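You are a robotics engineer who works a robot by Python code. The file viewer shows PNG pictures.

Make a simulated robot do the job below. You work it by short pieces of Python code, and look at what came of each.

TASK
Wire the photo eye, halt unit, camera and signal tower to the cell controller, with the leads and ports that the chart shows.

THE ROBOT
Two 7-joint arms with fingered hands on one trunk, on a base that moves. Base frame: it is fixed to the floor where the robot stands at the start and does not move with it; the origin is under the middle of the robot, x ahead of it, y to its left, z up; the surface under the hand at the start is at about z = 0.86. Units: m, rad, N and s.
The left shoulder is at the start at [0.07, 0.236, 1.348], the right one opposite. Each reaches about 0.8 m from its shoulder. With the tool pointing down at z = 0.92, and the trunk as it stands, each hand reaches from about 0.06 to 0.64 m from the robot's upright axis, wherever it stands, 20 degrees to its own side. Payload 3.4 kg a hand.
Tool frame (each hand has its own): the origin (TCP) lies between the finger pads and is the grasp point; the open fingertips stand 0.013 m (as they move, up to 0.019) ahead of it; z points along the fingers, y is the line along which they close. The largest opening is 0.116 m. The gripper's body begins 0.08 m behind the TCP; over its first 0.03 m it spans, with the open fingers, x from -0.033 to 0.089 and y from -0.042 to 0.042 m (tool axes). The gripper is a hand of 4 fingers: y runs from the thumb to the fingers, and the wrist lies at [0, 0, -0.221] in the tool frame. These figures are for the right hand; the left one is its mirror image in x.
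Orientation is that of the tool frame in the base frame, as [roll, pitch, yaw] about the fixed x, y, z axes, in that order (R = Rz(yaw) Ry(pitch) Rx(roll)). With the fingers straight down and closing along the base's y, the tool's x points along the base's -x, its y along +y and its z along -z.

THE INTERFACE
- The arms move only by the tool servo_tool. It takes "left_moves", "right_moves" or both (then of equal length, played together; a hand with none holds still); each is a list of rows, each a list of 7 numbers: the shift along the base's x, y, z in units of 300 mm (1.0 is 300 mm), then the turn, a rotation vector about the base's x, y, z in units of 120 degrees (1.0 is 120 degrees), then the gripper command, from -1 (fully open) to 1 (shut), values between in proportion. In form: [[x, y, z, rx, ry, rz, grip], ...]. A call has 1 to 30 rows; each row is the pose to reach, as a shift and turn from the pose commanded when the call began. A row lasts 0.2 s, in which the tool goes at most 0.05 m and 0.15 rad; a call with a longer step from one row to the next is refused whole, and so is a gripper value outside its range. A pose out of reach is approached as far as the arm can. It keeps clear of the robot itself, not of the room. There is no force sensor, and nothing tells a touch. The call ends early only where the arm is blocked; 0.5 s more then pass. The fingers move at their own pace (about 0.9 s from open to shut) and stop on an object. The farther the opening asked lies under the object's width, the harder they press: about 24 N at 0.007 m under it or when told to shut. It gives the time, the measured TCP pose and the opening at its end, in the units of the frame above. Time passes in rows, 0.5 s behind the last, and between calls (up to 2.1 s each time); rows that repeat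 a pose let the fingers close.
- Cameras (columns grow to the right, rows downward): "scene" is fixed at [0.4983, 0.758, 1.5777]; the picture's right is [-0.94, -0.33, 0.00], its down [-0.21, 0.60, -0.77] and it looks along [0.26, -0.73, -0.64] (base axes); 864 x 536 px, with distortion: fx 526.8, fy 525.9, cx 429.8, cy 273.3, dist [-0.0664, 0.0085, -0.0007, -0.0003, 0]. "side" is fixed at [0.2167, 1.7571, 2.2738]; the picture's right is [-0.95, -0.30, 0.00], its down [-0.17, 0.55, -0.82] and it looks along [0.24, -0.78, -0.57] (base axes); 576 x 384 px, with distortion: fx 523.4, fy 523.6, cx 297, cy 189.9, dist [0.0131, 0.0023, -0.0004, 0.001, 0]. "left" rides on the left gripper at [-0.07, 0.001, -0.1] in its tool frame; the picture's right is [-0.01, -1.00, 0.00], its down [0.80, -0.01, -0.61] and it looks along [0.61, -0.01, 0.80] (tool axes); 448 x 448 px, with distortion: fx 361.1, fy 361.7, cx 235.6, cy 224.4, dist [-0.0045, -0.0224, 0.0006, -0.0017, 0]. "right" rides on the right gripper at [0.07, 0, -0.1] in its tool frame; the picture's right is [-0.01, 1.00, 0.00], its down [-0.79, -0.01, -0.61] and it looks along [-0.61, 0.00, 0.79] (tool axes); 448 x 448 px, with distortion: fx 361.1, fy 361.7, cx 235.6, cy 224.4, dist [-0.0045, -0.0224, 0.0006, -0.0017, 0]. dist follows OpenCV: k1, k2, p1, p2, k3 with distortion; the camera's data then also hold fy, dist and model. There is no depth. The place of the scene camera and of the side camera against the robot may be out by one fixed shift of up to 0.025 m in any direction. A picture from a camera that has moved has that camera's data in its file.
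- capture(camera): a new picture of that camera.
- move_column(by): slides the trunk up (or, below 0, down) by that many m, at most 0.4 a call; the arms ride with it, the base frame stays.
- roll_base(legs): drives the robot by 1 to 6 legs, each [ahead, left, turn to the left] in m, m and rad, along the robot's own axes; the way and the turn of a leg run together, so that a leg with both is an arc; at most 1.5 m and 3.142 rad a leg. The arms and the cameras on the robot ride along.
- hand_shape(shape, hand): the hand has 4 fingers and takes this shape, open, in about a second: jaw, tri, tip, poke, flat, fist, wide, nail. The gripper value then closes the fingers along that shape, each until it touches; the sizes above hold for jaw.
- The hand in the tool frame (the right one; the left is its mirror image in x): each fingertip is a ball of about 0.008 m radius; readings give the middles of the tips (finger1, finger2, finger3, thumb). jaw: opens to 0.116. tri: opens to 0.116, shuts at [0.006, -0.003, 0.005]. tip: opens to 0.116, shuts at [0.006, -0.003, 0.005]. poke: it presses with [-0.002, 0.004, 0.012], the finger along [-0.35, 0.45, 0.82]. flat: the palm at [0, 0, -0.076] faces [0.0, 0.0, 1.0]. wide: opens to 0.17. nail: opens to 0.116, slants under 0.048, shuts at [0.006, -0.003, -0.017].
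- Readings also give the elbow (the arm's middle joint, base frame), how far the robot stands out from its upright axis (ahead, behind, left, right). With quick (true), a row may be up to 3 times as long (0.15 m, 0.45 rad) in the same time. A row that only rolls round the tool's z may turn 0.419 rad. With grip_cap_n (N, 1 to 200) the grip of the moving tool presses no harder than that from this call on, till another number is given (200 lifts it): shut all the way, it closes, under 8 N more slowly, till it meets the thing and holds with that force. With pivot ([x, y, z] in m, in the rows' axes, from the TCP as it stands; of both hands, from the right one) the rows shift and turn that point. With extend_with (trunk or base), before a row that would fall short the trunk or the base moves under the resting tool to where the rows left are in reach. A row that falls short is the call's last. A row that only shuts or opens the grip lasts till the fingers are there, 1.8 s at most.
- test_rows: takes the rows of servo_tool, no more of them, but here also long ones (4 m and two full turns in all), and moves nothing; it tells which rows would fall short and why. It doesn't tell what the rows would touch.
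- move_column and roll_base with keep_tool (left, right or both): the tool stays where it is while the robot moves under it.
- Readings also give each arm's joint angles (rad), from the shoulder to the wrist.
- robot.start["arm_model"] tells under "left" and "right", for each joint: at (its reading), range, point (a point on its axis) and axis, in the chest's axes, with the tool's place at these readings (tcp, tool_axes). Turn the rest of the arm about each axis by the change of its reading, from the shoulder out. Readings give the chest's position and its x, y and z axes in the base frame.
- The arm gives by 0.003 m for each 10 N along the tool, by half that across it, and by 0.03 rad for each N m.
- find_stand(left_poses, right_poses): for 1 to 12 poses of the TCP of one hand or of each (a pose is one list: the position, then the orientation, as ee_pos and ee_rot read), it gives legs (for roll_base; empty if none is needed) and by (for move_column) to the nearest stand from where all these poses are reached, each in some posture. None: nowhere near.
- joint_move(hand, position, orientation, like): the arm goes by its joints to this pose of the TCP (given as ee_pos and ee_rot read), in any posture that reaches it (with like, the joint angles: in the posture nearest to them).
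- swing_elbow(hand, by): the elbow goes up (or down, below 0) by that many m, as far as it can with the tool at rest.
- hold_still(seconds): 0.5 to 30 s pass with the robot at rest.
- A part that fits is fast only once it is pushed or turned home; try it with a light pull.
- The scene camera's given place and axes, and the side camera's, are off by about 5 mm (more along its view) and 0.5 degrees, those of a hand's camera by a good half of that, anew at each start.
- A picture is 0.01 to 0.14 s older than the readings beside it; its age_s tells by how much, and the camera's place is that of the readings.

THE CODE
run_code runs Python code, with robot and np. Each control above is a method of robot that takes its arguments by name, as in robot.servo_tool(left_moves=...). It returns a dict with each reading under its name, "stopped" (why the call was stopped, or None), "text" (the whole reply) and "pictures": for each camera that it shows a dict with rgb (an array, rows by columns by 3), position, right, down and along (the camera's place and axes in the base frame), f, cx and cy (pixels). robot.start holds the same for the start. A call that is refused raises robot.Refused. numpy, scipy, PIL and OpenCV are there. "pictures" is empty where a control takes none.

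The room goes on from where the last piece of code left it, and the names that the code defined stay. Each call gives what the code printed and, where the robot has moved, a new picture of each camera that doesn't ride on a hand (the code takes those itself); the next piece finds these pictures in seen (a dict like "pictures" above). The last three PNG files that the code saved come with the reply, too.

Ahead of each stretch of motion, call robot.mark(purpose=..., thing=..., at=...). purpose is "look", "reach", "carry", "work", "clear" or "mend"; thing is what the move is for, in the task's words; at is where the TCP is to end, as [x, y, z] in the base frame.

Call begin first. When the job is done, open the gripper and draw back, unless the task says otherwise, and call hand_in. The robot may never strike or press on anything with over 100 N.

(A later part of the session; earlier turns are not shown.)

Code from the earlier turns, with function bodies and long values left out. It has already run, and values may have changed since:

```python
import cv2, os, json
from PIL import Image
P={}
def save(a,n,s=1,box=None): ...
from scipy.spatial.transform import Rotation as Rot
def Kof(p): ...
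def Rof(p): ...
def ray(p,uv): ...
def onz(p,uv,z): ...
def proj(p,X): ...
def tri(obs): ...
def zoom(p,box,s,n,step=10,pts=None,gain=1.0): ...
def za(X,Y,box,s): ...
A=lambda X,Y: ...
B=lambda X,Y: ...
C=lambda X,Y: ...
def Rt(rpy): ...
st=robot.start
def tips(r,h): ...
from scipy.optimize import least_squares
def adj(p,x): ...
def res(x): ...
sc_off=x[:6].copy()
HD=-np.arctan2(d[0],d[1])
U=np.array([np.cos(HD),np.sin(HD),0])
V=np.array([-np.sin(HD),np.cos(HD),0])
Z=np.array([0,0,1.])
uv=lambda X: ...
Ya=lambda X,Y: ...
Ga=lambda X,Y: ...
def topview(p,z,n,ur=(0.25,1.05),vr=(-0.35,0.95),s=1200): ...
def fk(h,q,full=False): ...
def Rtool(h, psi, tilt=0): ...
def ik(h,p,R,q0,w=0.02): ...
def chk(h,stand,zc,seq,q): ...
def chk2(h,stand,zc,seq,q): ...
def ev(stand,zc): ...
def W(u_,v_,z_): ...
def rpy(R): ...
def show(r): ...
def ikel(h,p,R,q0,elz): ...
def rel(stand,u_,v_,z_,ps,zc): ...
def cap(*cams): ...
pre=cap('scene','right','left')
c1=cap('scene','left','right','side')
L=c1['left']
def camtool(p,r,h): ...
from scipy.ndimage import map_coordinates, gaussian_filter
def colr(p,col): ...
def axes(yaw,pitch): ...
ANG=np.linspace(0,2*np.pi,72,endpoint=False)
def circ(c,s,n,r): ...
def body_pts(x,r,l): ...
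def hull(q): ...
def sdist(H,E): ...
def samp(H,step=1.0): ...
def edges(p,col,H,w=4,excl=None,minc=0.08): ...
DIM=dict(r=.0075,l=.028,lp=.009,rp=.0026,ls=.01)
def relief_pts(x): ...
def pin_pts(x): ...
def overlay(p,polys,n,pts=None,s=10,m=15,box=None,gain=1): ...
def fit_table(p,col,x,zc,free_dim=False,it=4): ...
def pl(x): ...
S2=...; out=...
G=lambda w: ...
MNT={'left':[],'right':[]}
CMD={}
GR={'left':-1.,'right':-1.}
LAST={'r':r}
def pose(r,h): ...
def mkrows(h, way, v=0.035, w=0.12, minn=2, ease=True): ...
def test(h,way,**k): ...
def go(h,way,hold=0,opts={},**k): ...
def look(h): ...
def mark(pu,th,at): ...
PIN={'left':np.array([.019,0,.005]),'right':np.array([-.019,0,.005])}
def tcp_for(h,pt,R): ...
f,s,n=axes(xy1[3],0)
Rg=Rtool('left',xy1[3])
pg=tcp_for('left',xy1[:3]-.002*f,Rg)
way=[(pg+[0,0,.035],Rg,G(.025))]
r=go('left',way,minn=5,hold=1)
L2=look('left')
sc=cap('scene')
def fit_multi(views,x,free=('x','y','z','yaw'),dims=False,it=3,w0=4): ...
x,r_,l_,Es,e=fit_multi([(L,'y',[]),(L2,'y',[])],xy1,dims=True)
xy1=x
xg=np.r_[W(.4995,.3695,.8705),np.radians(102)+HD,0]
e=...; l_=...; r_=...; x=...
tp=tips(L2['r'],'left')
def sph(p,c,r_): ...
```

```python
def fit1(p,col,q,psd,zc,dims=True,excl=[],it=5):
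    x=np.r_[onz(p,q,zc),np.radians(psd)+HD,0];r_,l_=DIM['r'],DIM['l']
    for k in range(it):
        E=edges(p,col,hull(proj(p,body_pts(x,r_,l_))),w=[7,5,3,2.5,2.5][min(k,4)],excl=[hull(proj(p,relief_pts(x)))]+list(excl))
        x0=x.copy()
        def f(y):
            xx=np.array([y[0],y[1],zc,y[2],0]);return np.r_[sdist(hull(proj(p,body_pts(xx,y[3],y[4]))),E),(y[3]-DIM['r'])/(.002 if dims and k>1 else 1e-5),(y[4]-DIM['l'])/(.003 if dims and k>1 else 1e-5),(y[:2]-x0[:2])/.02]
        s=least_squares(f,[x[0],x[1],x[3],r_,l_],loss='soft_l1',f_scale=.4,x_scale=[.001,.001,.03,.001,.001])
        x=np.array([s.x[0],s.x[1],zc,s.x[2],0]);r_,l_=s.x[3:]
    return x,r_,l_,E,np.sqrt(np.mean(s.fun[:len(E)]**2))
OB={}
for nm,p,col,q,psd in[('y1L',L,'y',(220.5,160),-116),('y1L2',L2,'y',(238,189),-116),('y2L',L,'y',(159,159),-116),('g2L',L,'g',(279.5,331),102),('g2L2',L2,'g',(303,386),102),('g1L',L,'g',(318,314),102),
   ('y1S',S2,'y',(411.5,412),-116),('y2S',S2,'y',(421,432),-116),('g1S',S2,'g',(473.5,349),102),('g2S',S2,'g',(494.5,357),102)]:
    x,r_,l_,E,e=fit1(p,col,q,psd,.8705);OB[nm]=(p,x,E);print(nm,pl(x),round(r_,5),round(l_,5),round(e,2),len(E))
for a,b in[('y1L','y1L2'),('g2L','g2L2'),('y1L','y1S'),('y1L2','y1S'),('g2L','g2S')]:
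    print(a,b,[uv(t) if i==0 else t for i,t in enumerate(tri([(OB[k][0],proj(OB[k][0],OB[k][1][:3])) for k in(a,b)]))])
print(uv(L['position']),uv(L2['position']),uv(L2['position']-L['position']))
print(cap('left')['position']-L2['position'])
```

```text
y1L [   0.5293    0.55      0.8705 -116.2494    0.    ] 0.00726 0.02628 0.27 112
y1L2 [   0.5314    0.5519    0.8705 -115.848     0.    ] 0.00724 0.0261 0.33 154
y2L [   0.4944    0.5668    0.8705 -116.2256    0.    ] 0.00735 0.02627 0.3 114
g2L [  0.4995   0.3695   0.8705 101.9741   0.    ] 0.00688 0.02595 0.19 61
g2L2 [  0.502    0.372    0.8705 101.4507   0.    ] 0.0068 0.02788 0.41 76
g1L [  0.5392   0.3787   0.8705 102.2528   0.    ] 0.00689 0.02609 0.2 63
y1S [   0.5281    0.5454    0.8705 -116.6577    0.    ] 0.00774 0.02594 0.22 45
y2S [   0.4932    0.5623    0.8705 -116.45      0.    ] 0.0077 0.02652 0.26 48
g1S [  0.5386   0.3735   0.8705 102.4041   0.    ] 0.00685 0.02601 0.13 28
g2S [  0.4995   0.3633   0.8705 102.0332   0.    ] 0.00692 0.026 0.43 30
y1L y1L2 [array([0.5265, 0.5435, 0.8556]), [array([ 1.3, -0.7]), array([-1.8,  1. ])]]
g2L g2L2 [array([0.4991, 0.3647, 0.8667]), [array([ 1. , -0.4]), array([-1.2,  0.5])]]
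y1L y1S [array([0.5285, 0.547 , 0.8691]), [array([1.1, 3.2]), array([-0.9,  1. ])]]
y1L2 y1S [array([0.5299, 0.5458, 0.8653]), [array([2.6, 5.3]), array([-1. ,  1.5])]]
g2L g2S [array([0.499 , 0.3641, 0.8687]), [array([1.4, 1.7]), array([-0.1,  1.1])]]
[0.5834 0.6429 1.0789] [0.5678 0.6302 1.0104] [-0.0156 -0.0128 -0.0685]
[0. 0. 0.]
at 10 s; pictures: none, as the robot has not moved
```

```python
for k in('robot x, y, heading','chest position','chest axes'):print(k,L2['r'][k])
print(L['age_s'],L2['age_s'])
def nominal(h):
    if h=='left':pos=np.array([-.07,.001,-.1])
    else:pos=np.array([.07,0,-.1])
    Rm=Rot.from_matrix(np.array([m[1] for m in MNT[h]])).mean().as_matrix()
    return pos,Rm
def toolcam(p,h,x=np.zeros(6)):
    pos,Rm=nominal(h);q=dict(p);q['position']=pos;q['right'],q['down'],q['along']=Rm;return adj(q,x)
def lum_edges(p,c,rad,a0,a1,w=9,n=25,gray=None):
    g=p['rgb'].astype(float);o=[];ts=np.arange(-w,w,.25)
    for a in np.radians(np.linspace(a0,a1,n)):
        d=np.array([np.cos(a),np.sin(a)]);q=c+(rad+ts)[:,None]*d
        v=np.array([map_coordinates(g[...,i],[q[:,1],q[:,0]],order=1,mode='nearest') for i in range(3)])
        gr=gaussian_filter(np.linalg.norm(np.gradient(v,axis=1),axis=0),2);k=np.argmax(gr);o.append(c+(rad+ts[k])*d)
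    return np.array(o)
PL=P['left']
E_open=[lum_edges(PL,np.array([27.,147]),26,-110,30,6),lum_edges(PL,np.array([60.,240]),21.5,-60,25,5),lum_edges(PL,np.array([411.,241]),21.5,155,250,5),lum_edges(PL,np.array([447.,150]),26,150,262,6)]
E_cl=[lum_edges(L2,np.array([166.,148]),26,-90,35,5),lum_edges(L2,np.array([177.,241]),21.5,-75,35,5),lum_edges(L2,np.array([297.,242]),21.5,150,260,5),lum_edges(L2,np.array([306.,149]),26,140,270,5)]
def ball_res(cam,c,E,rb):
    o=[]
    for q in E:
        d=ray(cam,q);w=c-cam['position'];o.append((np.linalg.norm(w-d*(w@d))-rb)/np.linalg.norm(w)*361)
    return np.array(o)
SG=np.array([[-1,1],[1,1],[1,-1],[-1,-1]])
def resm(y):
    cam=toolcam(PL,'left',y[:6]);rb=y[6];o=list(y[:3]/.002)+list(y[3:6]/.004)+[(rb-.008)/.0005]
    dO=y[7:19].reshape(4,3);dC=y[19:31].reshape(4,3)
    for i in range(4):
        o+=list(ball_res(cam,np.array([.019*SG[i,0],.066*SG[i,1],.005])+dO[i],E_open[i],rb)/1.)
        o+=list(ball_res(cam,np.array([.019*SG[i,0],y[31]*SG[i,1],.0045])+dC[i],E_cl[i],rb)/1.)
    o+=list((dO/[.0002,.0004,.0004]).ravel())+list((dC/[.0002,.0006,.0005]).ravel());return np.array(o)
s=least_squares(resm,np.r_[np.zeros(6),.008,np.zeros(24),.022],loss='soft_l1',x_scale=.001);print(s.x[:7],s.x[31],s.cost);print(s.x[7:31].reshape(-1,3)*1000)
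print(np.sqrt(np.diag(np.linalg.inv(s.jac.T@s.jac)))[:7])
MO={'left':s.x[:6].copy()}
cam=toolcam(PL,'left',MO['left'])
overlay(PL,[sph(cam,np.array([.019*a,.066*b,.005]),s.x[6]) for a,b in SG],'a.png',np.vstack(E_open),s=3.5)
overlay(L2,[sph(cam,np.array([.019*a,s.x[31]*b,.0045]),s.x[6]) for a,b in SG],'b.png',np.vstack(E_cl),s=6)
```

```text
robot x, y, heading [0.3879, 0.1156, -0.379]
chest position [0.3916, 0.1173, 1.4101]
chest axes [[0.9277, -0.3732, -0.0014], [0.3732, 0.9277, -0.0004], [0.0015, -0.0001, 1.0]]
0.031 0.031
[0.0015 0.0002 0.001  0.0004 0.0025 0.0013 0.0078] 0.021941871011370243 15.673609862768359
[[ 0.0732  0.0358 -0.1613]
 [-0.0193  0.2739 -0.0798]
 [-0.0783 -0.3035  0.0864]
 [ 0.07   -0.156  -0.2452]
 [ 0.0039 -0.0385 -0.0307]
 [-0.0777  0.1761  0.5011]
 [-0.0824 -0.4687  0.5135]
 [ 0.1011  0.9038 -0.2024]]
[0.0005 0.0006 0.0006 0.0034 0.0047 0.0026 0.0001]
at 10 s; pictures: a.png, b.png
```

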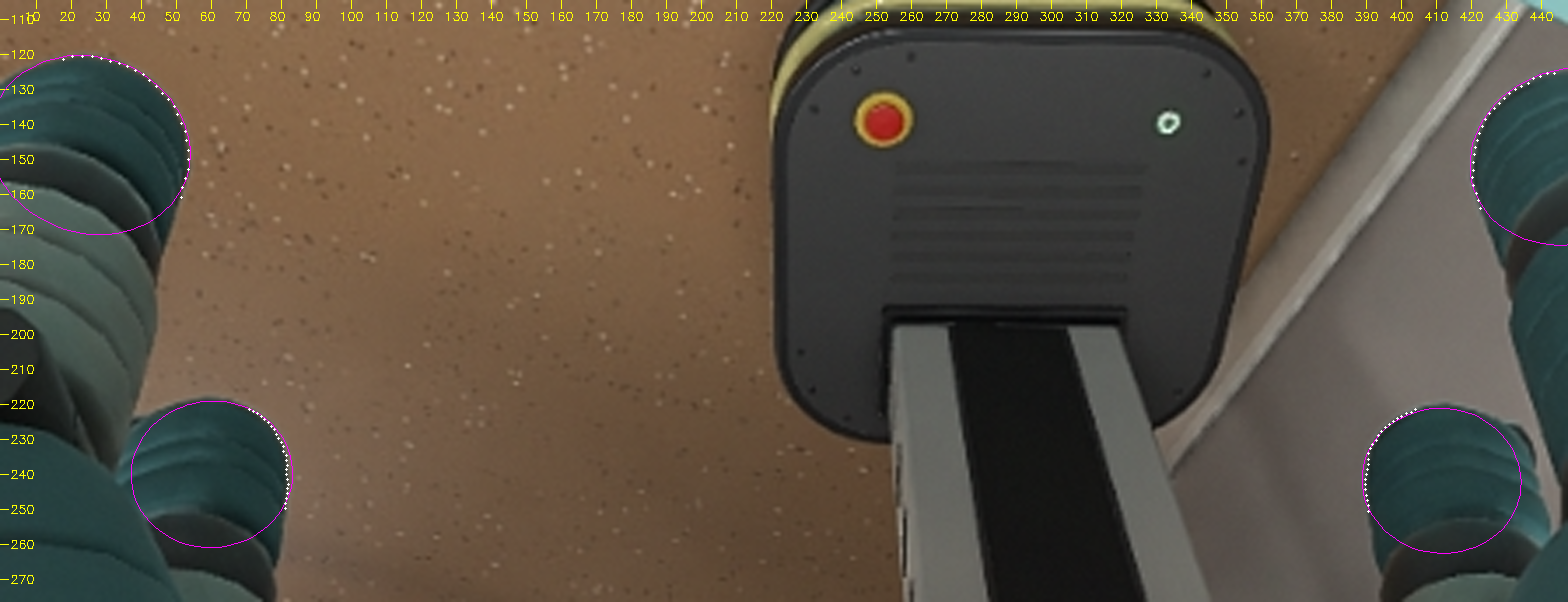

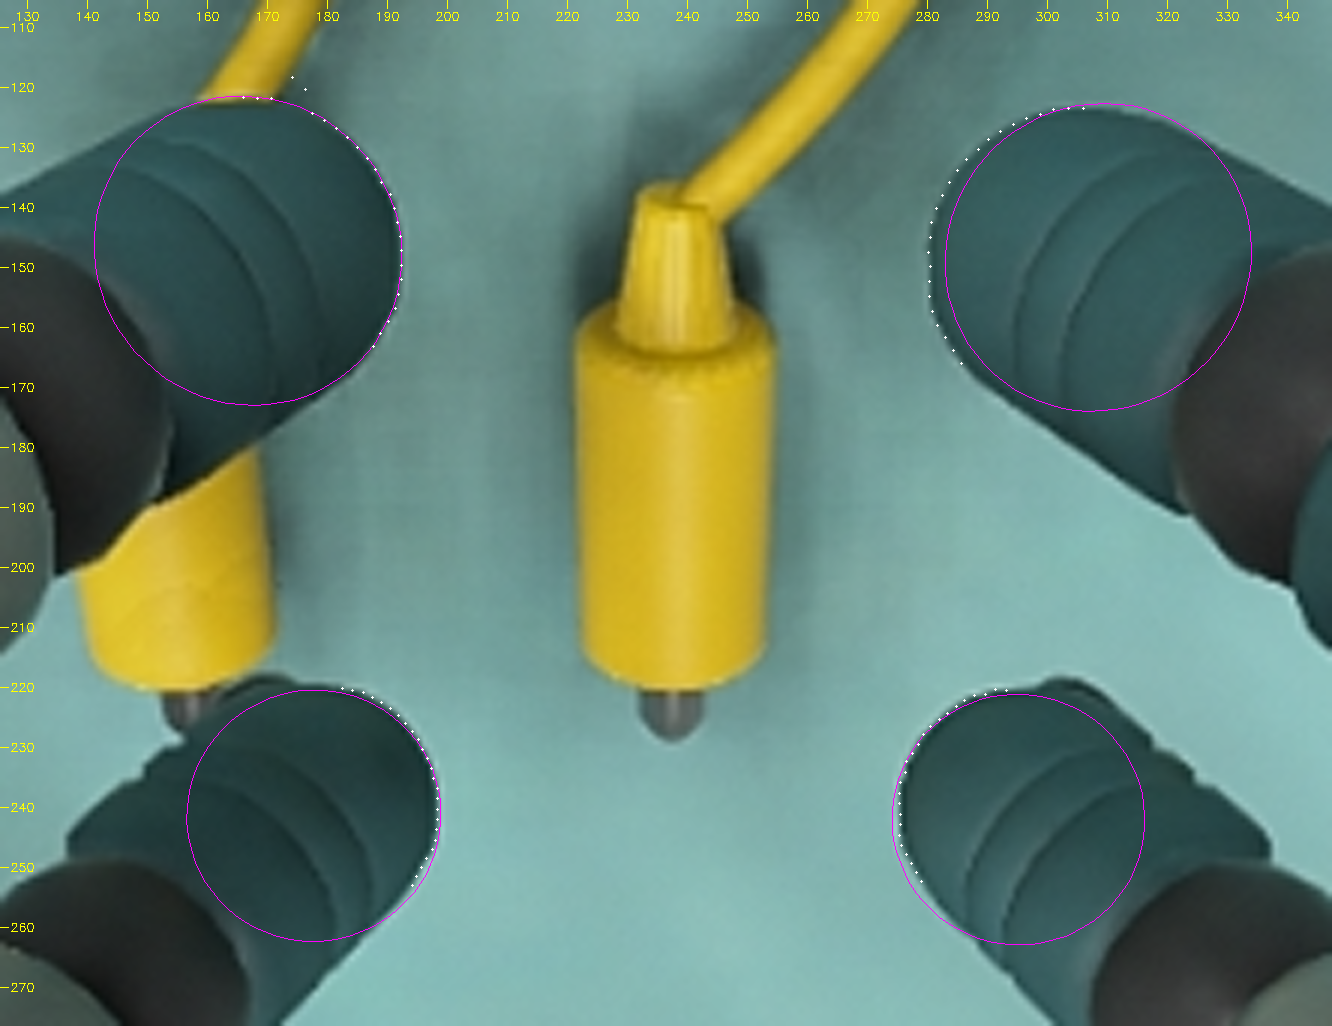

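```python
def toolpose(p,h=None,wee=0.5):
    h=h or p['cam'];pos,Rm=nominal(h)
    Rc=Rof(p).T@Rm;Rc=Rot.from_matrix(Rc).as_matrix();pc=p['position']-Rc@pos
    pe,Re=pose(p['r'],h)
    R=Rot.from_matrix(np.array([Rc,Re])).mean([1-wee,wee]).as_matrix();return pc*(1-wee)+pe*wee,R
def wcam(p,tp):
    h=p['cam'];c=toolcam(p,h,MO[h]);t,R=tp;q=dict(p);q['position']=t+R@c['position']
    for k in('right','down','along'):q[k]=R@c[k]
    return q
L['r']=None
tp=toolpose(L2);print(uv(tp[0]),uv(CMD['left'][0]),Rot.from_matrix(tp[1]@CMD['left'][1].T).as_rotvec())
# work in the commanded frame: shift my record of the command onto the measured pose
CMD['left']=tp
ZT=0.861
w=wcam(L2,tp);x,r_,l_,E,e=fit1(w,'y',(238,189),-116,ZT+.007);print(pl(x),r_,l_,e)
TILT=np.radians(-5.5)
f,s,n=axes(x[3],0);Rg=Rtool('left',x[3],TILT);pt=x[:3]-.004*f;pt[2]=ZT+.0088
pg=tcp_for('left',pt,Rg)
mark('reach','yellow lead',pg)
r=go('left',[(pg+[0,0,.012],Rg,G(.020)),(pg,Rg,G(.020))],v=.012,hold=1)
L3=look('left');save(L3['rgb'],'a.png',2)
w=wcam(L3,toolpose(L3));print(uv(toolpose(L3)[0]),uv(pg))
x3,r_,l_,E,e=fit1(w,'y',proj(w,x[:3]),-116,ZT+.007);print(pl(x3),r_,l_,e,len(E))
overlay(w,[hull(proj(w,body_pts(x3,.007,.026)))],'b.png',E,s=6,m=70)
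```

```text
[0.5372 0.5668 0.9108] [0.5385 0.5687 0.9105] [-0.0011  0.0009 -0.001 ]
[   0.5294    0.5493    0.868  -115.9256    0.    ] 0.007347875303597021 0.026565405170722554 0.33452600397108984
rows 5 stopped None t 11.4 tcp uv [0.5381 0.5681 0.876 ] err mm [-1.  -1.3 -0.6] rot err [0.002 0.    0.002] w 0.0213 q [0.665, 1.253, -1.831, 2.056, 0.483, -0.913, -2.288] chest z 1.4101
[0.5389 0.5686 0.8762] [0.5392 0.5694 0.8766]
[   0.5293    0.548     0.868  -115.6701    0.    ] 0.007345725667337677 0.026666334899813647 0.4062213357412345 182
at 11 s; pictures: scene, side, a.png, b.png
```

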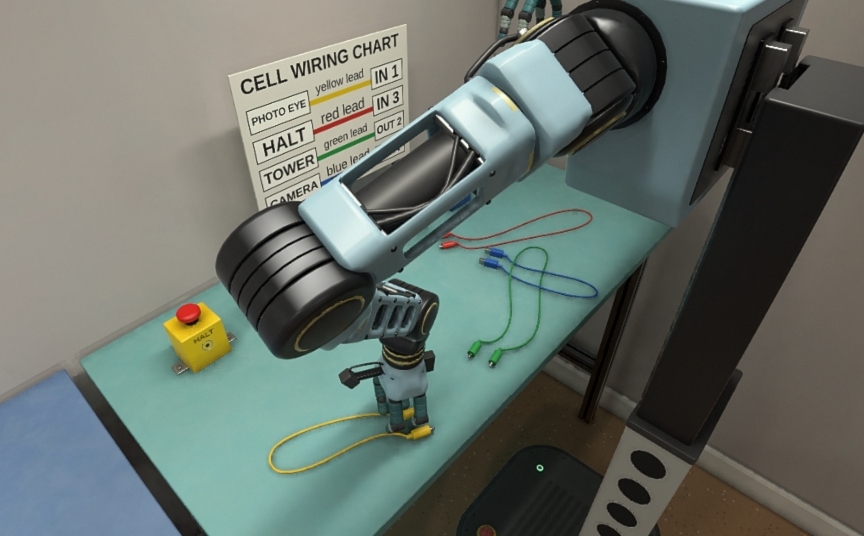

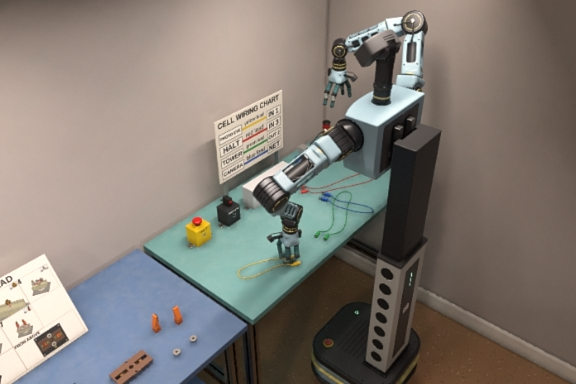

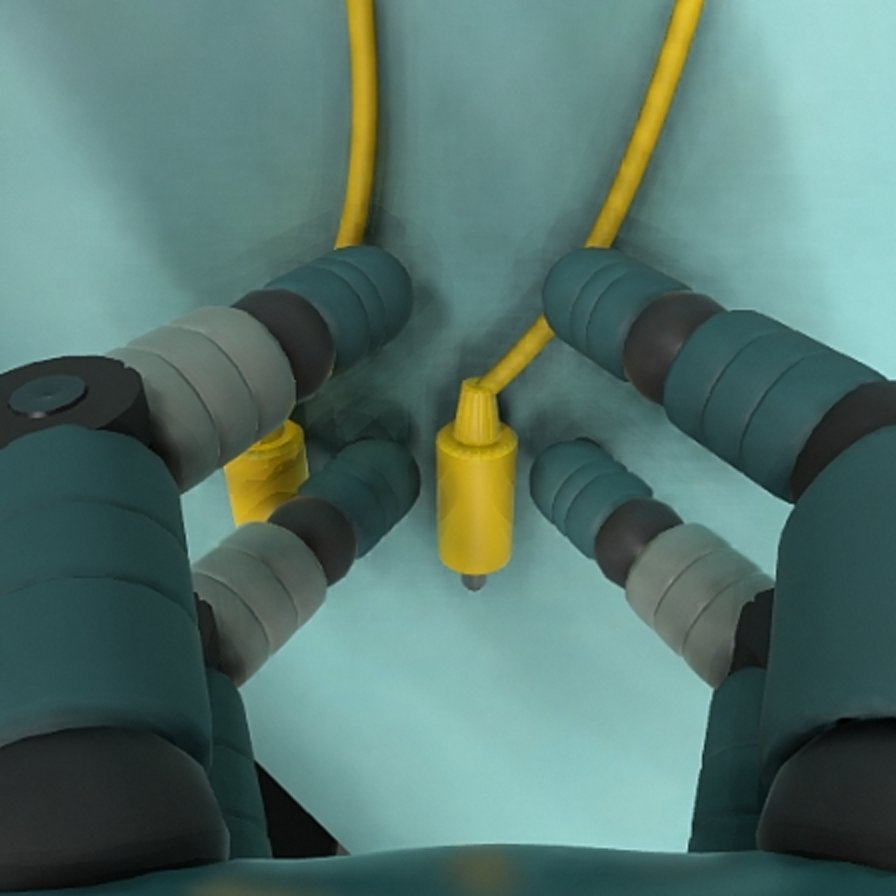

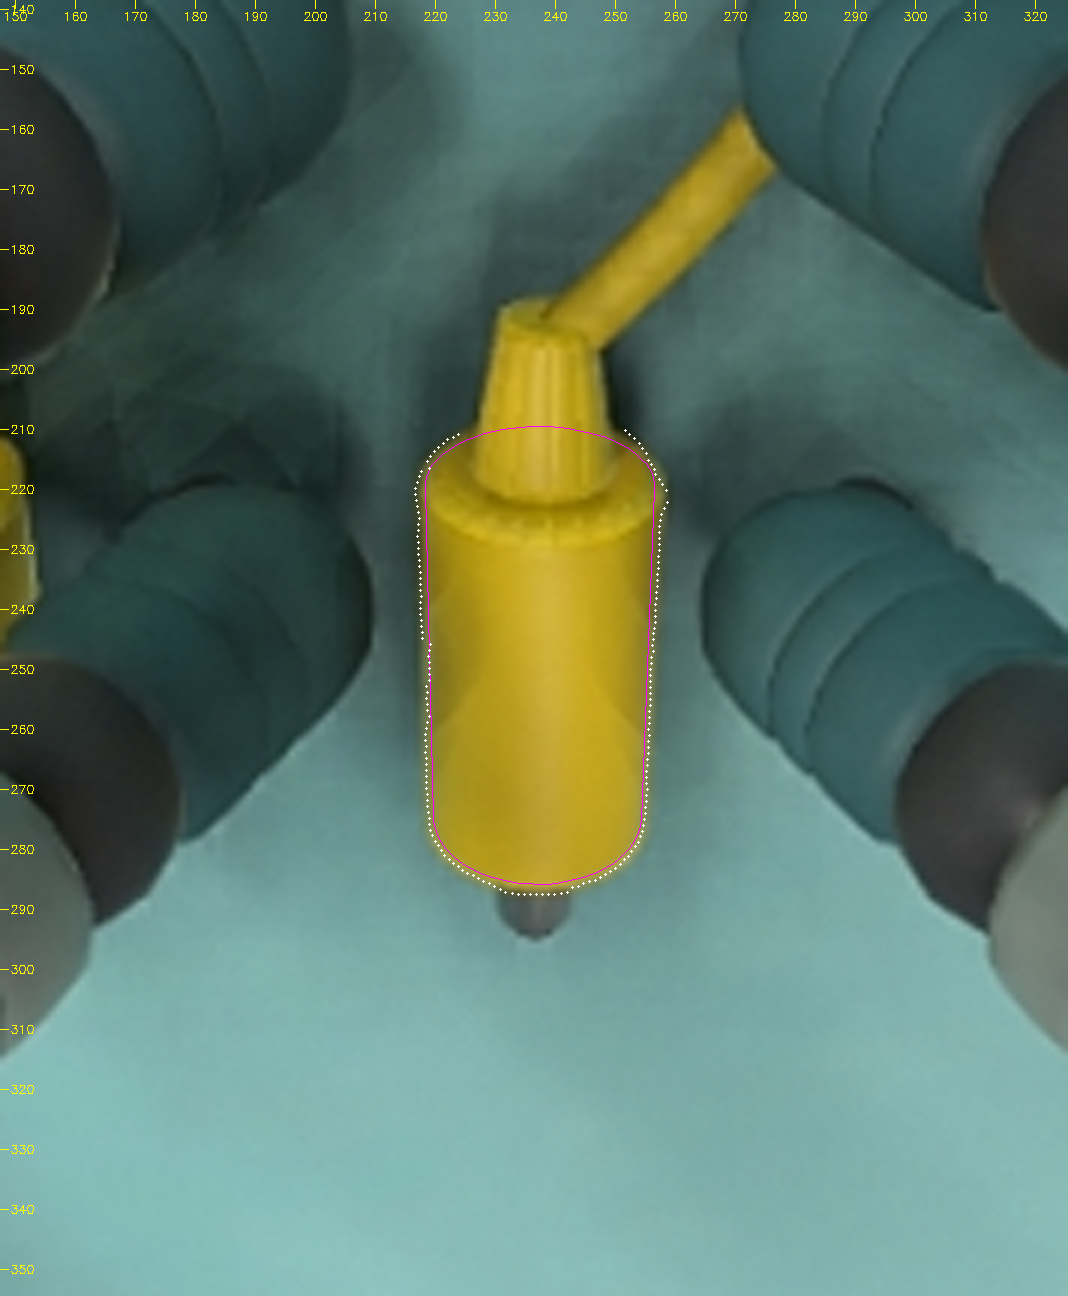

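```python
def grip(h,w,opts={}):
    r=robot.servo_tool(**{h+'_moves':[[0,0,0,0,0,0,G(w)]]},**opts);GR[h]=G(w);LAST['r']=r
    print('stopped',r['stopped'],'t',r['clock'],'w',r[h+'_gripper_width'],np.array(r[h+'_fingertips']).round(4).tolist());return r
r=grip('left',.006)
L4=look('left');save(L4['rgb'],'a.png',2);zoom(L4,(170,130,310,310),6,'b.png')
```

```text
stopped None t 12.3 w 0.0103 [[-0.0194, 0.0054, 0.0009], [0.0188, 0.0131, 0.0037], [0.0195, -0.012, 0.0037], [-0.0188, -0.0072, 0.0021]]
at 12 s; pictures: scene, side, a.png, b.png
```

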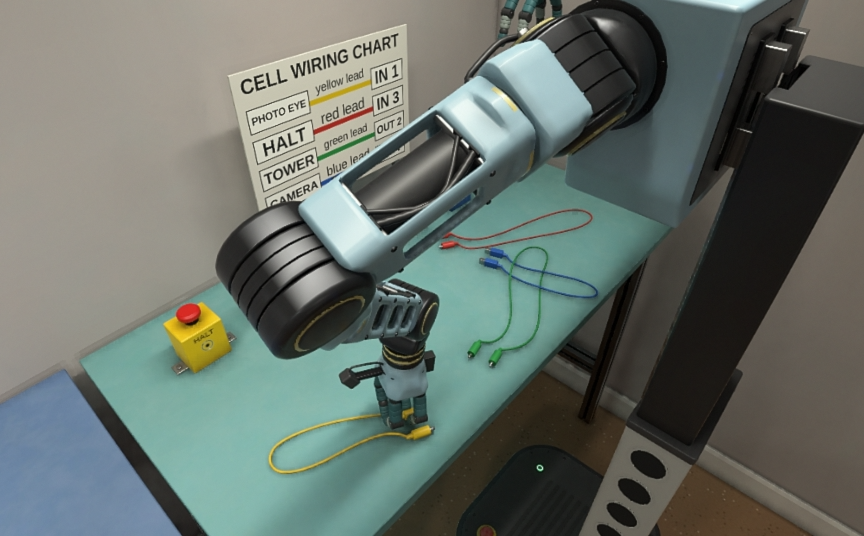

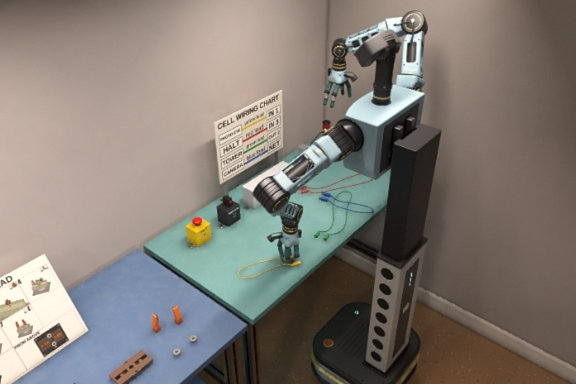

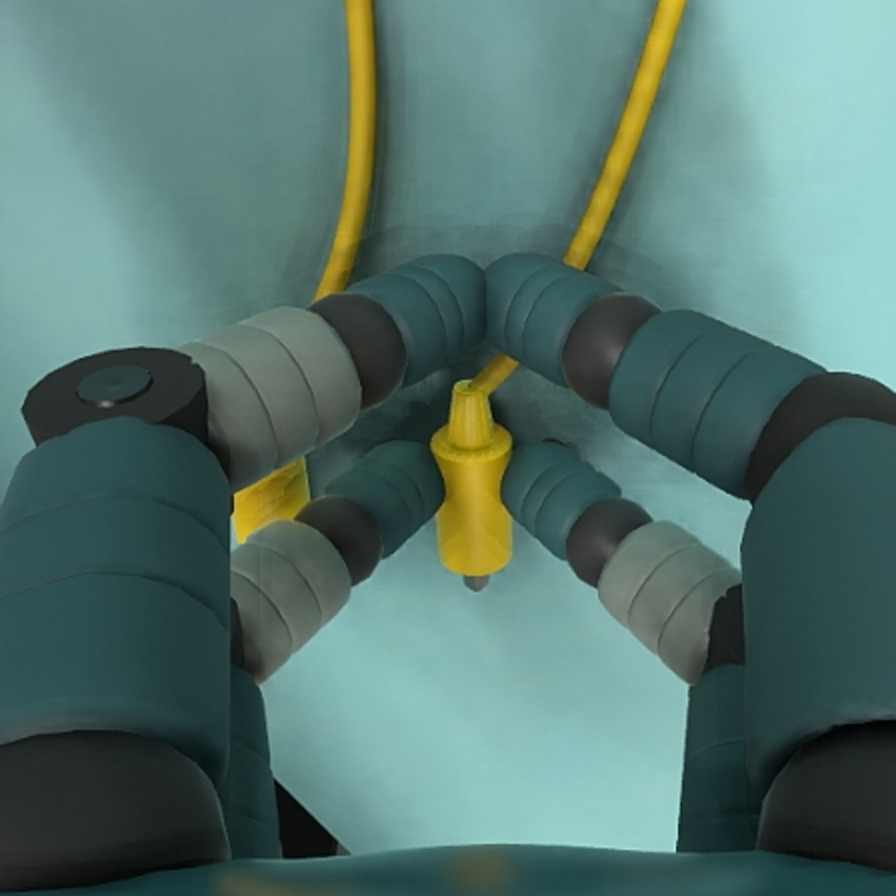

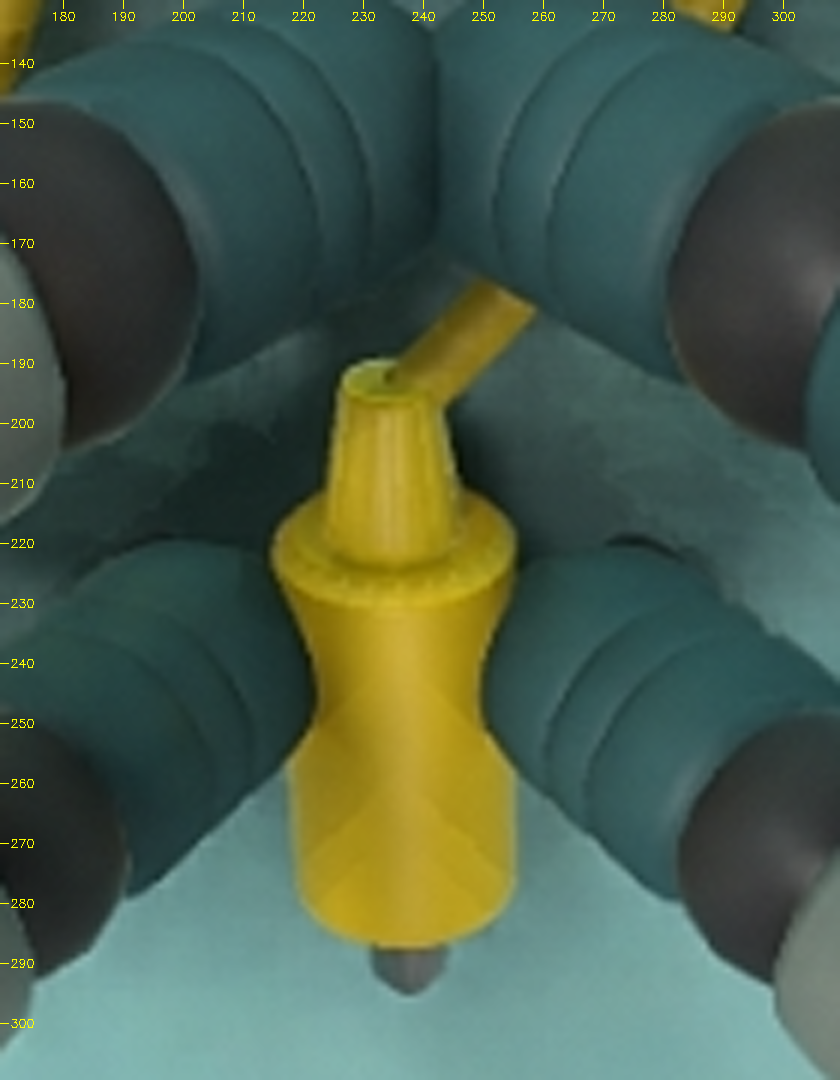

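```python
PIN={'left':np.array([.019,0,.004]),'right':np.array([-.019,0,.004])}
def hp(h,u_,v_,z_,psd,tilt=None,g=None):
    R=Rtool(h,np.radians(psd)+HD,TILT if tilt is None else tilt);return (tcp_for(h,W(u_,v_,z_),R),R,g)
p0,R0=CMD['left']
way=[(p0+[0,0,.02],R0,None),hp('left',.60,.56,.925,-80),hp('left',.73,.545,.92,-22),hp('left',.805,.531,.905,-2)]
test('left',way)
mark('carry','yellow lead',way[-1][0])
r=go('left',way,hold=1)
L5=look('left');save(L5['rgb'],'a.png',2);zoom(L5,(170,180,310,380),6,'b.png',gain=1.5)
```

```text
21 every row is in reach
left fingertips at the last pose, as now bent (base frame): [[0.91, 0.199, 0.912], [0.941, 0.177, 0.905], [0.95, 0.198, 0.905], [0.914, 0.208, 0.911]]
rows 22 stopped None t 17.3 tcp uv [0.7853 0.5317 0.9106] err mm [-1.2  0.  -0.2] rot err [ 0.009  0.001 -0.001] w 0.0089 q [0.885, 0.712, -1.401, 1.232, 1.208, -1.225, -1.061] chest z 1.4084
at 17 s; pictures: scene, side, a.png, b.png
```

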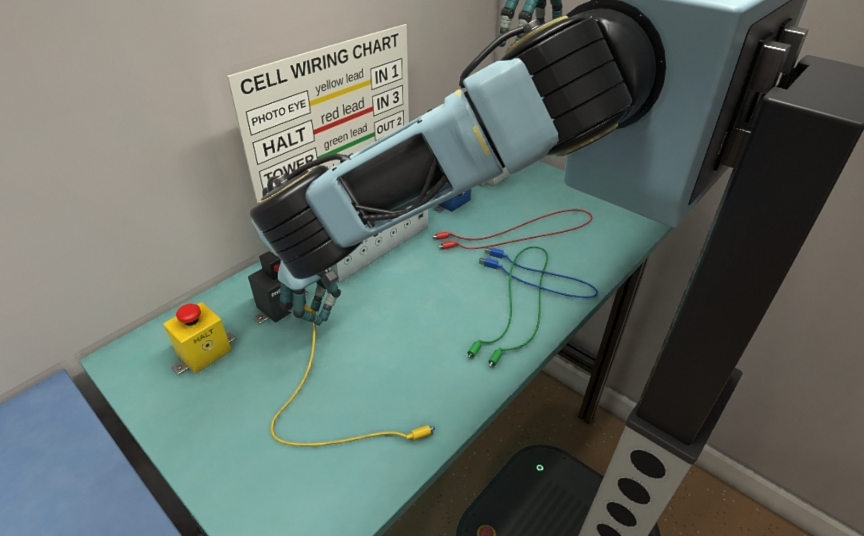

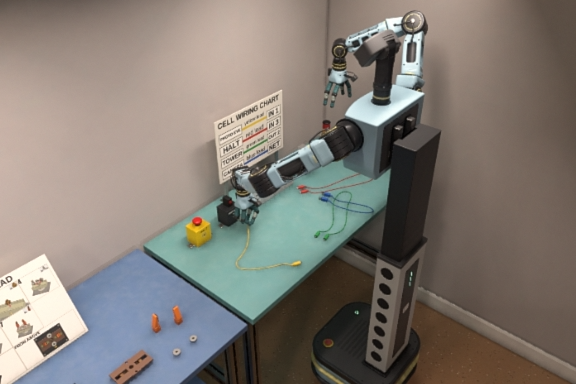

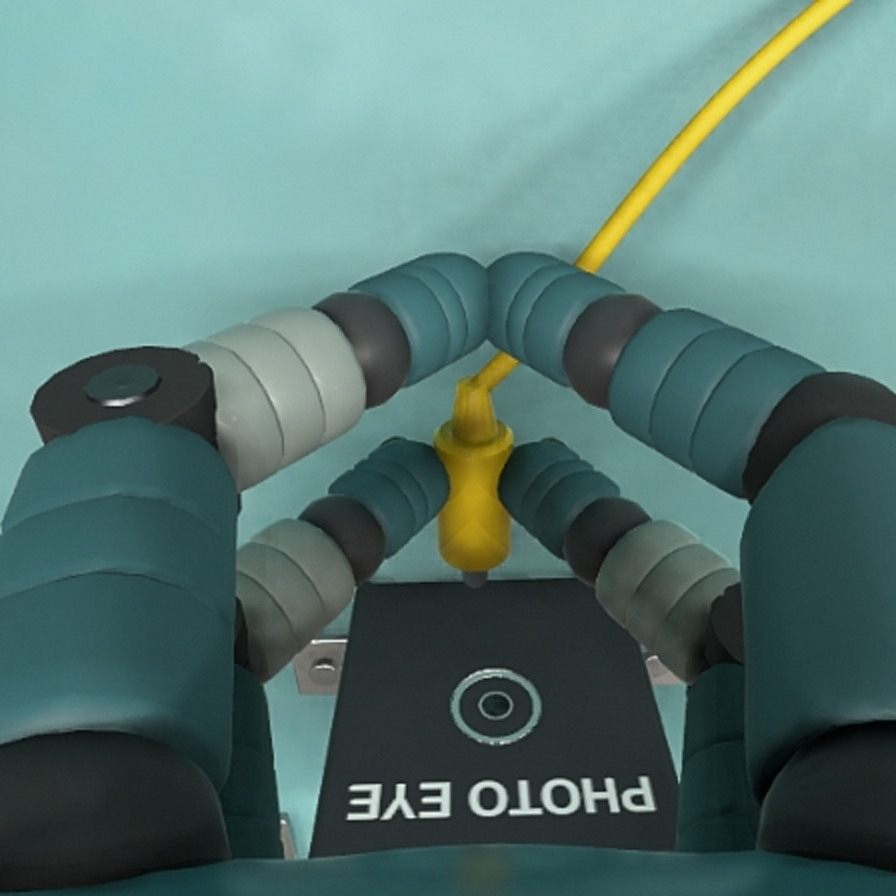

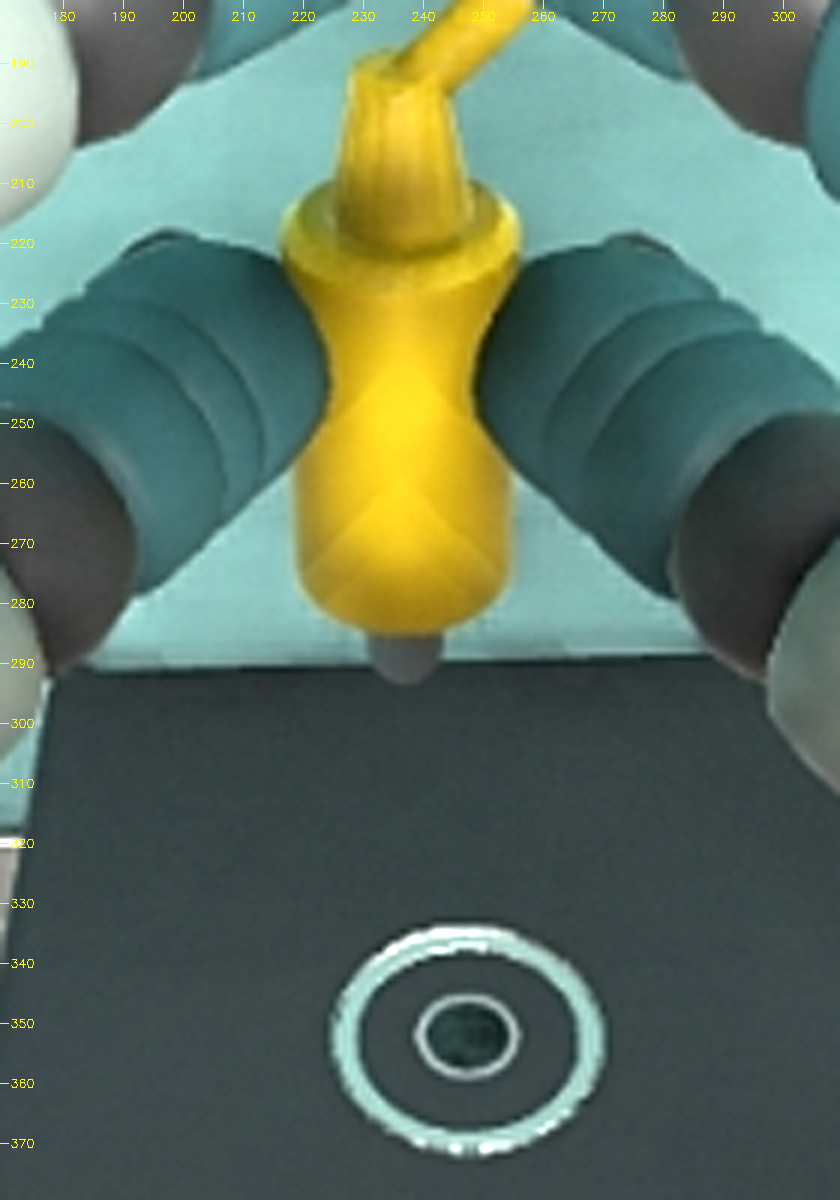

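```python
def onu(p,q,u0):
    d=ray(p,q);o=p['position'];return o+d*(u0-o@U)/(d@U)
def ring_edges(p,c,rad,w=2.5,sign=-1):
    Q=proj(p,circ(c,V,Z,rad));cen=proj(p,c);g=p['rgb'].astype(float).mean(2);ts=np.arange(-w,w+.01,.1);o=[]
    for q in Q:
        d=q-cen;d/=np.linalg.norm(d);pts=q+ts[:,None]*d
        v=map_coordinates(g,[pts[:,1],pts[:,0]],order=1,mode='nearest');gr=gaussian_filter(np.gradient(v),4)*sign;k=np.argmax(gr)
        if 2<k<len(ts)-3:o.append(q+ts[k]*d)
    return np.array(o)
def fit_ring(p,q,u0,rad,sign=-1,w=2.5,keep=None):
    c=onu(p,q,u0)
    for it in range(3):
        E=ring_edges(p,c,rad,w,sign)
        if keep is not None:E=E[keep(E)]
        X=np.array([uv(onu(p,e,u0))[1:] for e in E])
        s=least_squares(lambda y:np.linalg.norm(X-y[:2],axis=1)-y[2],np.r_[uv(c)[1:],rad],loss='soft_l1',f_scale=.0001,x_scale=.001)
        c=W(u0,*s.x[:2]);rad=s.x[2]
    return c,rad,E,np.sqrt(np.mean(s.fun**2))
tp=toolpose(L5);w=wcam(L5,tp);print(uv(tp[0]),uv(CMD['left'][0]))
print('bottom edge',uv(onz(w,(185,291.2),ZT)),uv(onz(w,(285,289.2),ZT)))
for u0 in(.859,.861,.863):
    for rad,sg in((.010,-1),(.008,1),(.0037,-1),(.003,1)):
        c,rr,E,e=fit_ring(w,(247.3,352.3),u0,rad,sg,1.5);print(u0,uv(c),round(rr,5),round(e*1000,2),len(E))
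def cedges(p,H,excl=(),w=3,minc=10):
    # luminance+colour edge along the outline normals
    g=p['rgb'].astype(float);pt,n=samp(H);ts=np.arange(-w,w+.01,.2);o=[]
    for a,b in zip(pt,n):
        if any(sdist(h,a[None])[0]<1.5 for h in excl):continue
        q=a+ts[:,None]*b;v=np.array([map_coordinates(g[...,i],[q[:,1],q[:,0]],order=1,mode='nearest') for i in range(3)])
        gr=gaussian_filter(np.linalg.norm(np.gradient(v,axis=1),axis=0),2);k=np.argmax(gr)
        if k<2 or k>len(ts)-3 or gr[k]*5<minc:continue
        dk=0.5*(gr[k-1]-gr[k+1])/(gr[k-1]-2*gr[k]+gr[k+1]);o.append(a+(ts[k]+dk*.2)*b)
    return np.array(o).reshape(-1,2)
def fit_pose(p,x,excl=(),sig=(.003,.003,.003,.1,.1),dims=None,it=4):
    x=np.array(x,float);x0=x.copy();r_,l_=DIM['r'],DIM['l']
    for k in range(it):
        E=cedges(p,hull(proj(p,body_pts(x,r_,l_))),list(excl)+[hull(proj(p,relief_pts(x)))],w=[4,3,2,2][min(k,3)])
        def f(y):return np.r_[sdist(hull(proj(p,body_pts(y[:5],y[5],y[6]))),E)/.6,(y[:5]-x0)/sig,(y[5:]-[DIM['r'],DIM['l']])/(.001 if dims else 1e-6)]
        s=least_squares(f,np.r_[x,r_,l_],loss='soft_l1',f_scale=1,x_scale=[.001]*3+[.03]*2+[.001]*2);x=s.x[:5];r_,l_=s.x[5:]
    return x,r_,l_,E,np.sqrt(np.mean(s.fun[:len(E)]**2))*.6
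for p,xx in((L2,None),(L3,None)):
    w_=wcam(p,toolpose(p));xx=x3.copy();xx[2]=.8685
    x,r_,l_,E,e=fit_pose(w_,xx,sig=(.003,.003,1e-5,.1,1e-4),dims=True);print(pl(x),r_,l_,e,len(E))
```

```text
[0.785  0.5317 0.9104] [0.7865 0.5316 0.9108]
bottom edge [0.8661 0.5005 0.861 ] [0.8667 0.5573 0.861 ]
0.859 [0.859  0.5343 0.9094] 0.01002 0.17 70
0.859 [0.859  0.5343 0.9098] 0.00815 0.09 72
0.859 [0.859  0.5343 0.9096] 0.00383 0.07 72
0.859 [0.859  0.5343 0.9096] 0.003 0.07 72
0.861 [0.861  0.5343 0.9078] 0.01017 0.18 71
0.861 [0.861  0.5343 0.9082] 0.00827 0.09 72
0.861 [0.861  0.5343 0.908 ] 0.00389 0.07 72
0.861 [0.861  0.5343 0.908 ] 0.00305 0.07 72
0.863 [0.863  0.5344 0.9062] 0.01032 0.18 70
0.863 [0.863  0.5344 0.9066] 0.00839 0.09 72
0.863 [0.863  0.5343 0.9064] 0.00395 0.07 72
0.863 [0.863  0.5344 0.9064] 0.00309 0.07 72
[   0.5295    0.5496    0.8685 -116.0497   -0.    ] 0.007239822241804157 0.02658442029533871 0.16630451938230129 155
[   0.5294    0.5483    0.8685 -116.1343   -0.    ] 0.00734702211754848 0.0262256254504966 0.24956003540104255 182
at 17 s; pictures: none, as the robot has not moved
```

```python
DIM.update(r=.0073,l=.0263)
def fingers_ex(p,h):
    tc=toolcam(p,h,MO[h]);sx=1 if h=='left' else -1;o=[]
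    for sy in(1,-1):
        a=np.array([.019*sx,.0125*sy,.004]);b=a+[0,.022*sy,-.026]
        o.append(hull(np.vstack([sph(tc,a,.0088),sph(tc,b,.0088)])))
    return o
def inhand(p,tp,png=None,x0=None):
    h=p['cam'];w=wcam(p,tp);t,R=tp;fx=R[:,0]*(1 if h=='left' else -1)
    if x0 is None:
        c=t+R@PIN[h];fh=np.array([fx[0],fx[1],0]);fh/=np.linalg.norm(fh);x0=np.r_[c+fh*.004-[0,0,.0015],np.arctan2(fx[1],fx[0]),0]
    ex=fingers_ex(p,h);x,_,_,E,e=fit_pose(w,x0,ex,sig=(.005,.005,.005,.2,.2))
    f,s,n=axes(x[3],x[4]);tip=x[:3]+f*(DIM['l']/2+DIM['lp'])
    if png:overlay(w,[hull(proj(w,body_pts(x,DIM['r'],DIM['l']))),hull(proj(w,pin_pts(x))),hull(proj(w,relief_pts(x)))]+ex,png,E,s=7,box=[175,175,305,330],gain=1.3)
    print('plug',pl(x),'fit',round(e,2),len(E),'centre in tool mm',(R.T@(x[:3]-t)*1000).round(1),'tip',uv(tip))
    return x,tip
x4,tip4=inhand(L4,toolpose(L4),'a.png');x5,tip5=inhand(L5,tp,'b.png')
u0=.8664;c,rr,E,e=fit_ring(w,(247.3,352.3),u0,.003,1,1.5);print(uv(c),rr)
```

```text
plug [   0.5292    0.5488    0.87   -113.6279   -3.2082] fit 0.14 98 centre in tool mm [22.4  0.2  4.2] tip [0.5206 0.529  0.8688]
plug [ 0.8083  0.5309  0.9009 -1.2434 -1.6764] fit 0.32 97 centre in tool mm [24.1  0.   7.2] tip [0.8299 0.5304 0.9003]
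[0.8664 0.5344 0.9036] 0.003172722901400447
at 17 s; pictures: a.png, b.png
```

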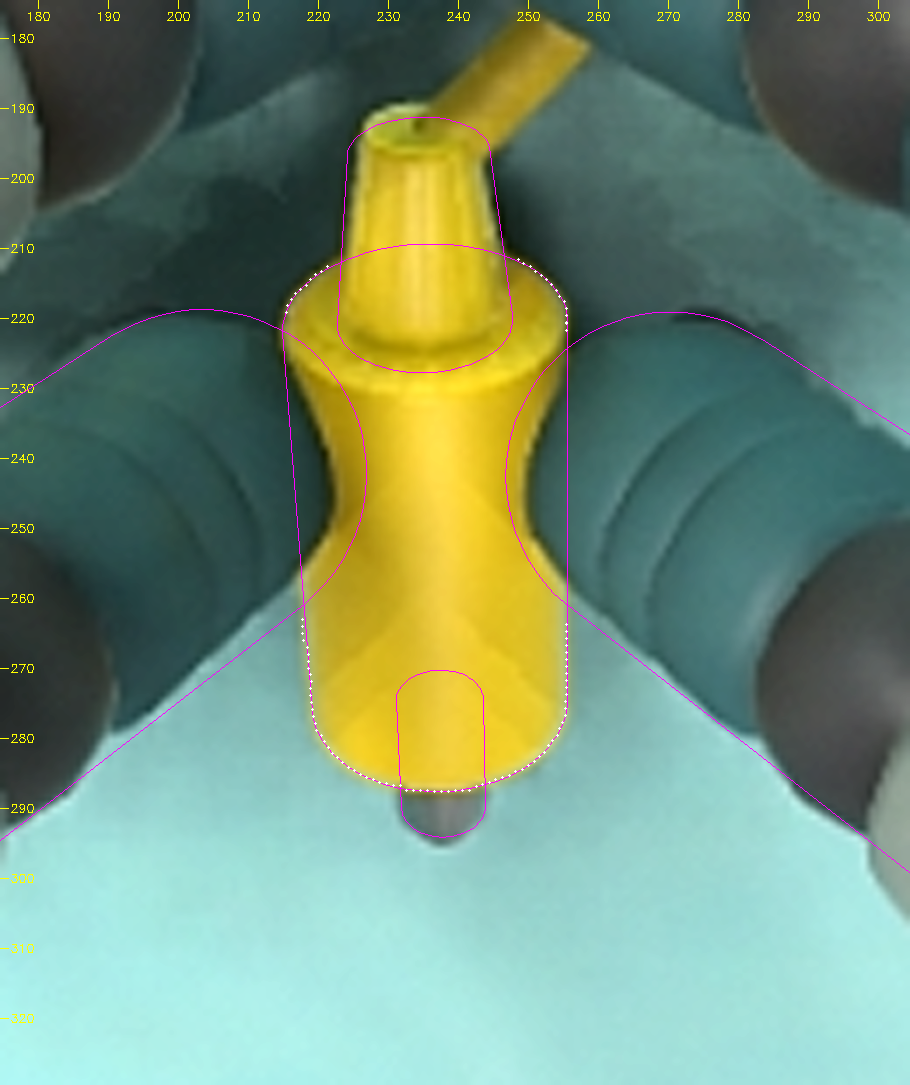

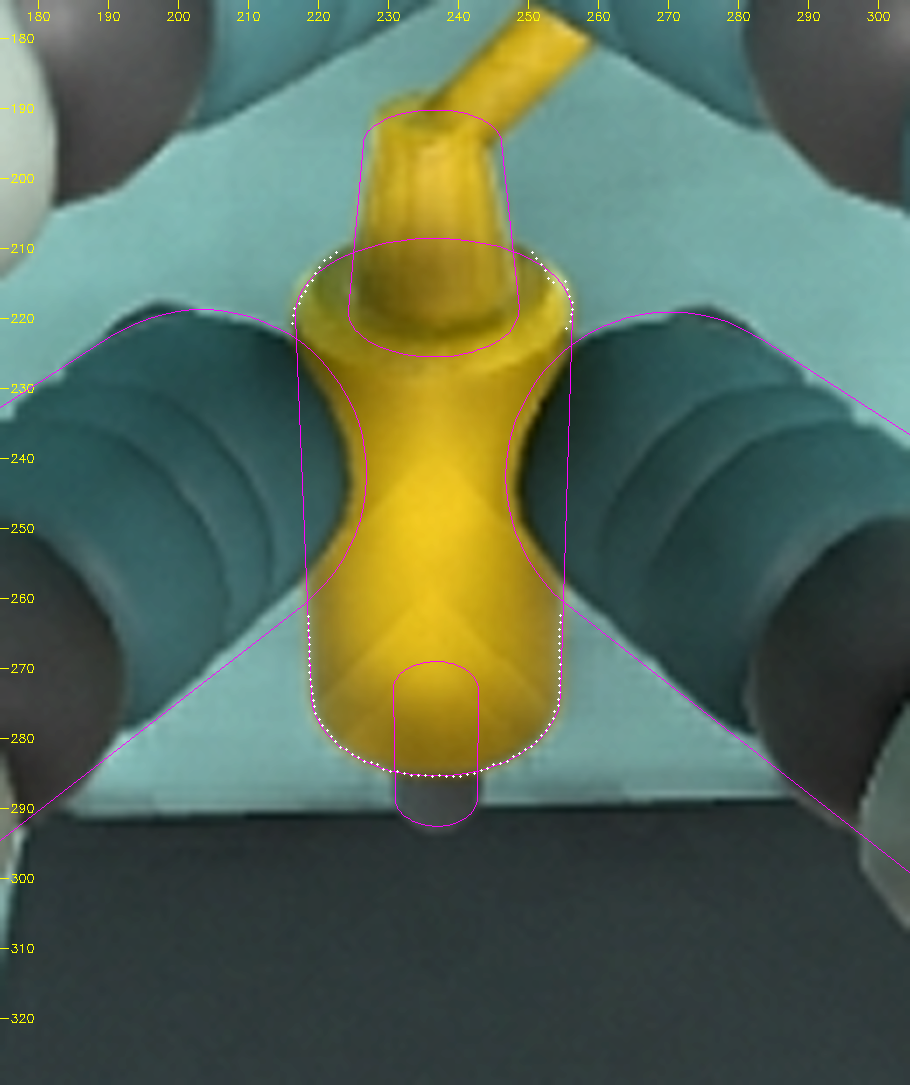

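```python
def aim(h,tp,tip,tgt,dyaw=0,dpitch=0):
    dR=Rot.from_rotvec(Z*np.radians(dyaw)).as_matrix()@Rot.from_rotvec(-V*np.radians(dpitch)).as_matrix()
    t,R=tp;t2=tgt+dR@(t-tip);return (CMD[h][0]+t2-t,dR@CMD[h][1],None)
wp=aim('left',tp,tip5,W(.858,.5344,.9038),1.3,1.0)
mark('carry','yellow lead',wp[0])
r=go('left',[wp],v=.012)
L6=look('left');tp=toolpose(L6);w=wcam(L6,tp);print(uv(tp[0]),uv(CMD['left'][0]))
x6,tip6=inhand(L6,tp,'b.png');zoom(L6,(190,240,290,340),10,'a.png',gain=1.8,pts=proj(w,[tip6,W(.8664,.5344,.9036)]))
```

```text
rows 3 stopped None t 18.5 tcp uv [0.8129 0.5346 0.9127] err mm [-1.5  0.  -0.9] rot err [0.003 0.004 0.002] w 0.0089 q [0.911, 0.641, -1.375, 1.093, 1.225, -1.222, -1.117] chest z 1.4084
[0.8134 0.5344 0.9125] [0.8144 0.5346 0.9136]
plug [ 0.8358  0.5342  0.9047  0.1929 -0.8384] fit 0.43 97 centre in tool mm [22.9  0.   5.9] tip [0.8575 0.5342 0.9044]
at 19 s; pictures: scene, side, b.png, a.png
```

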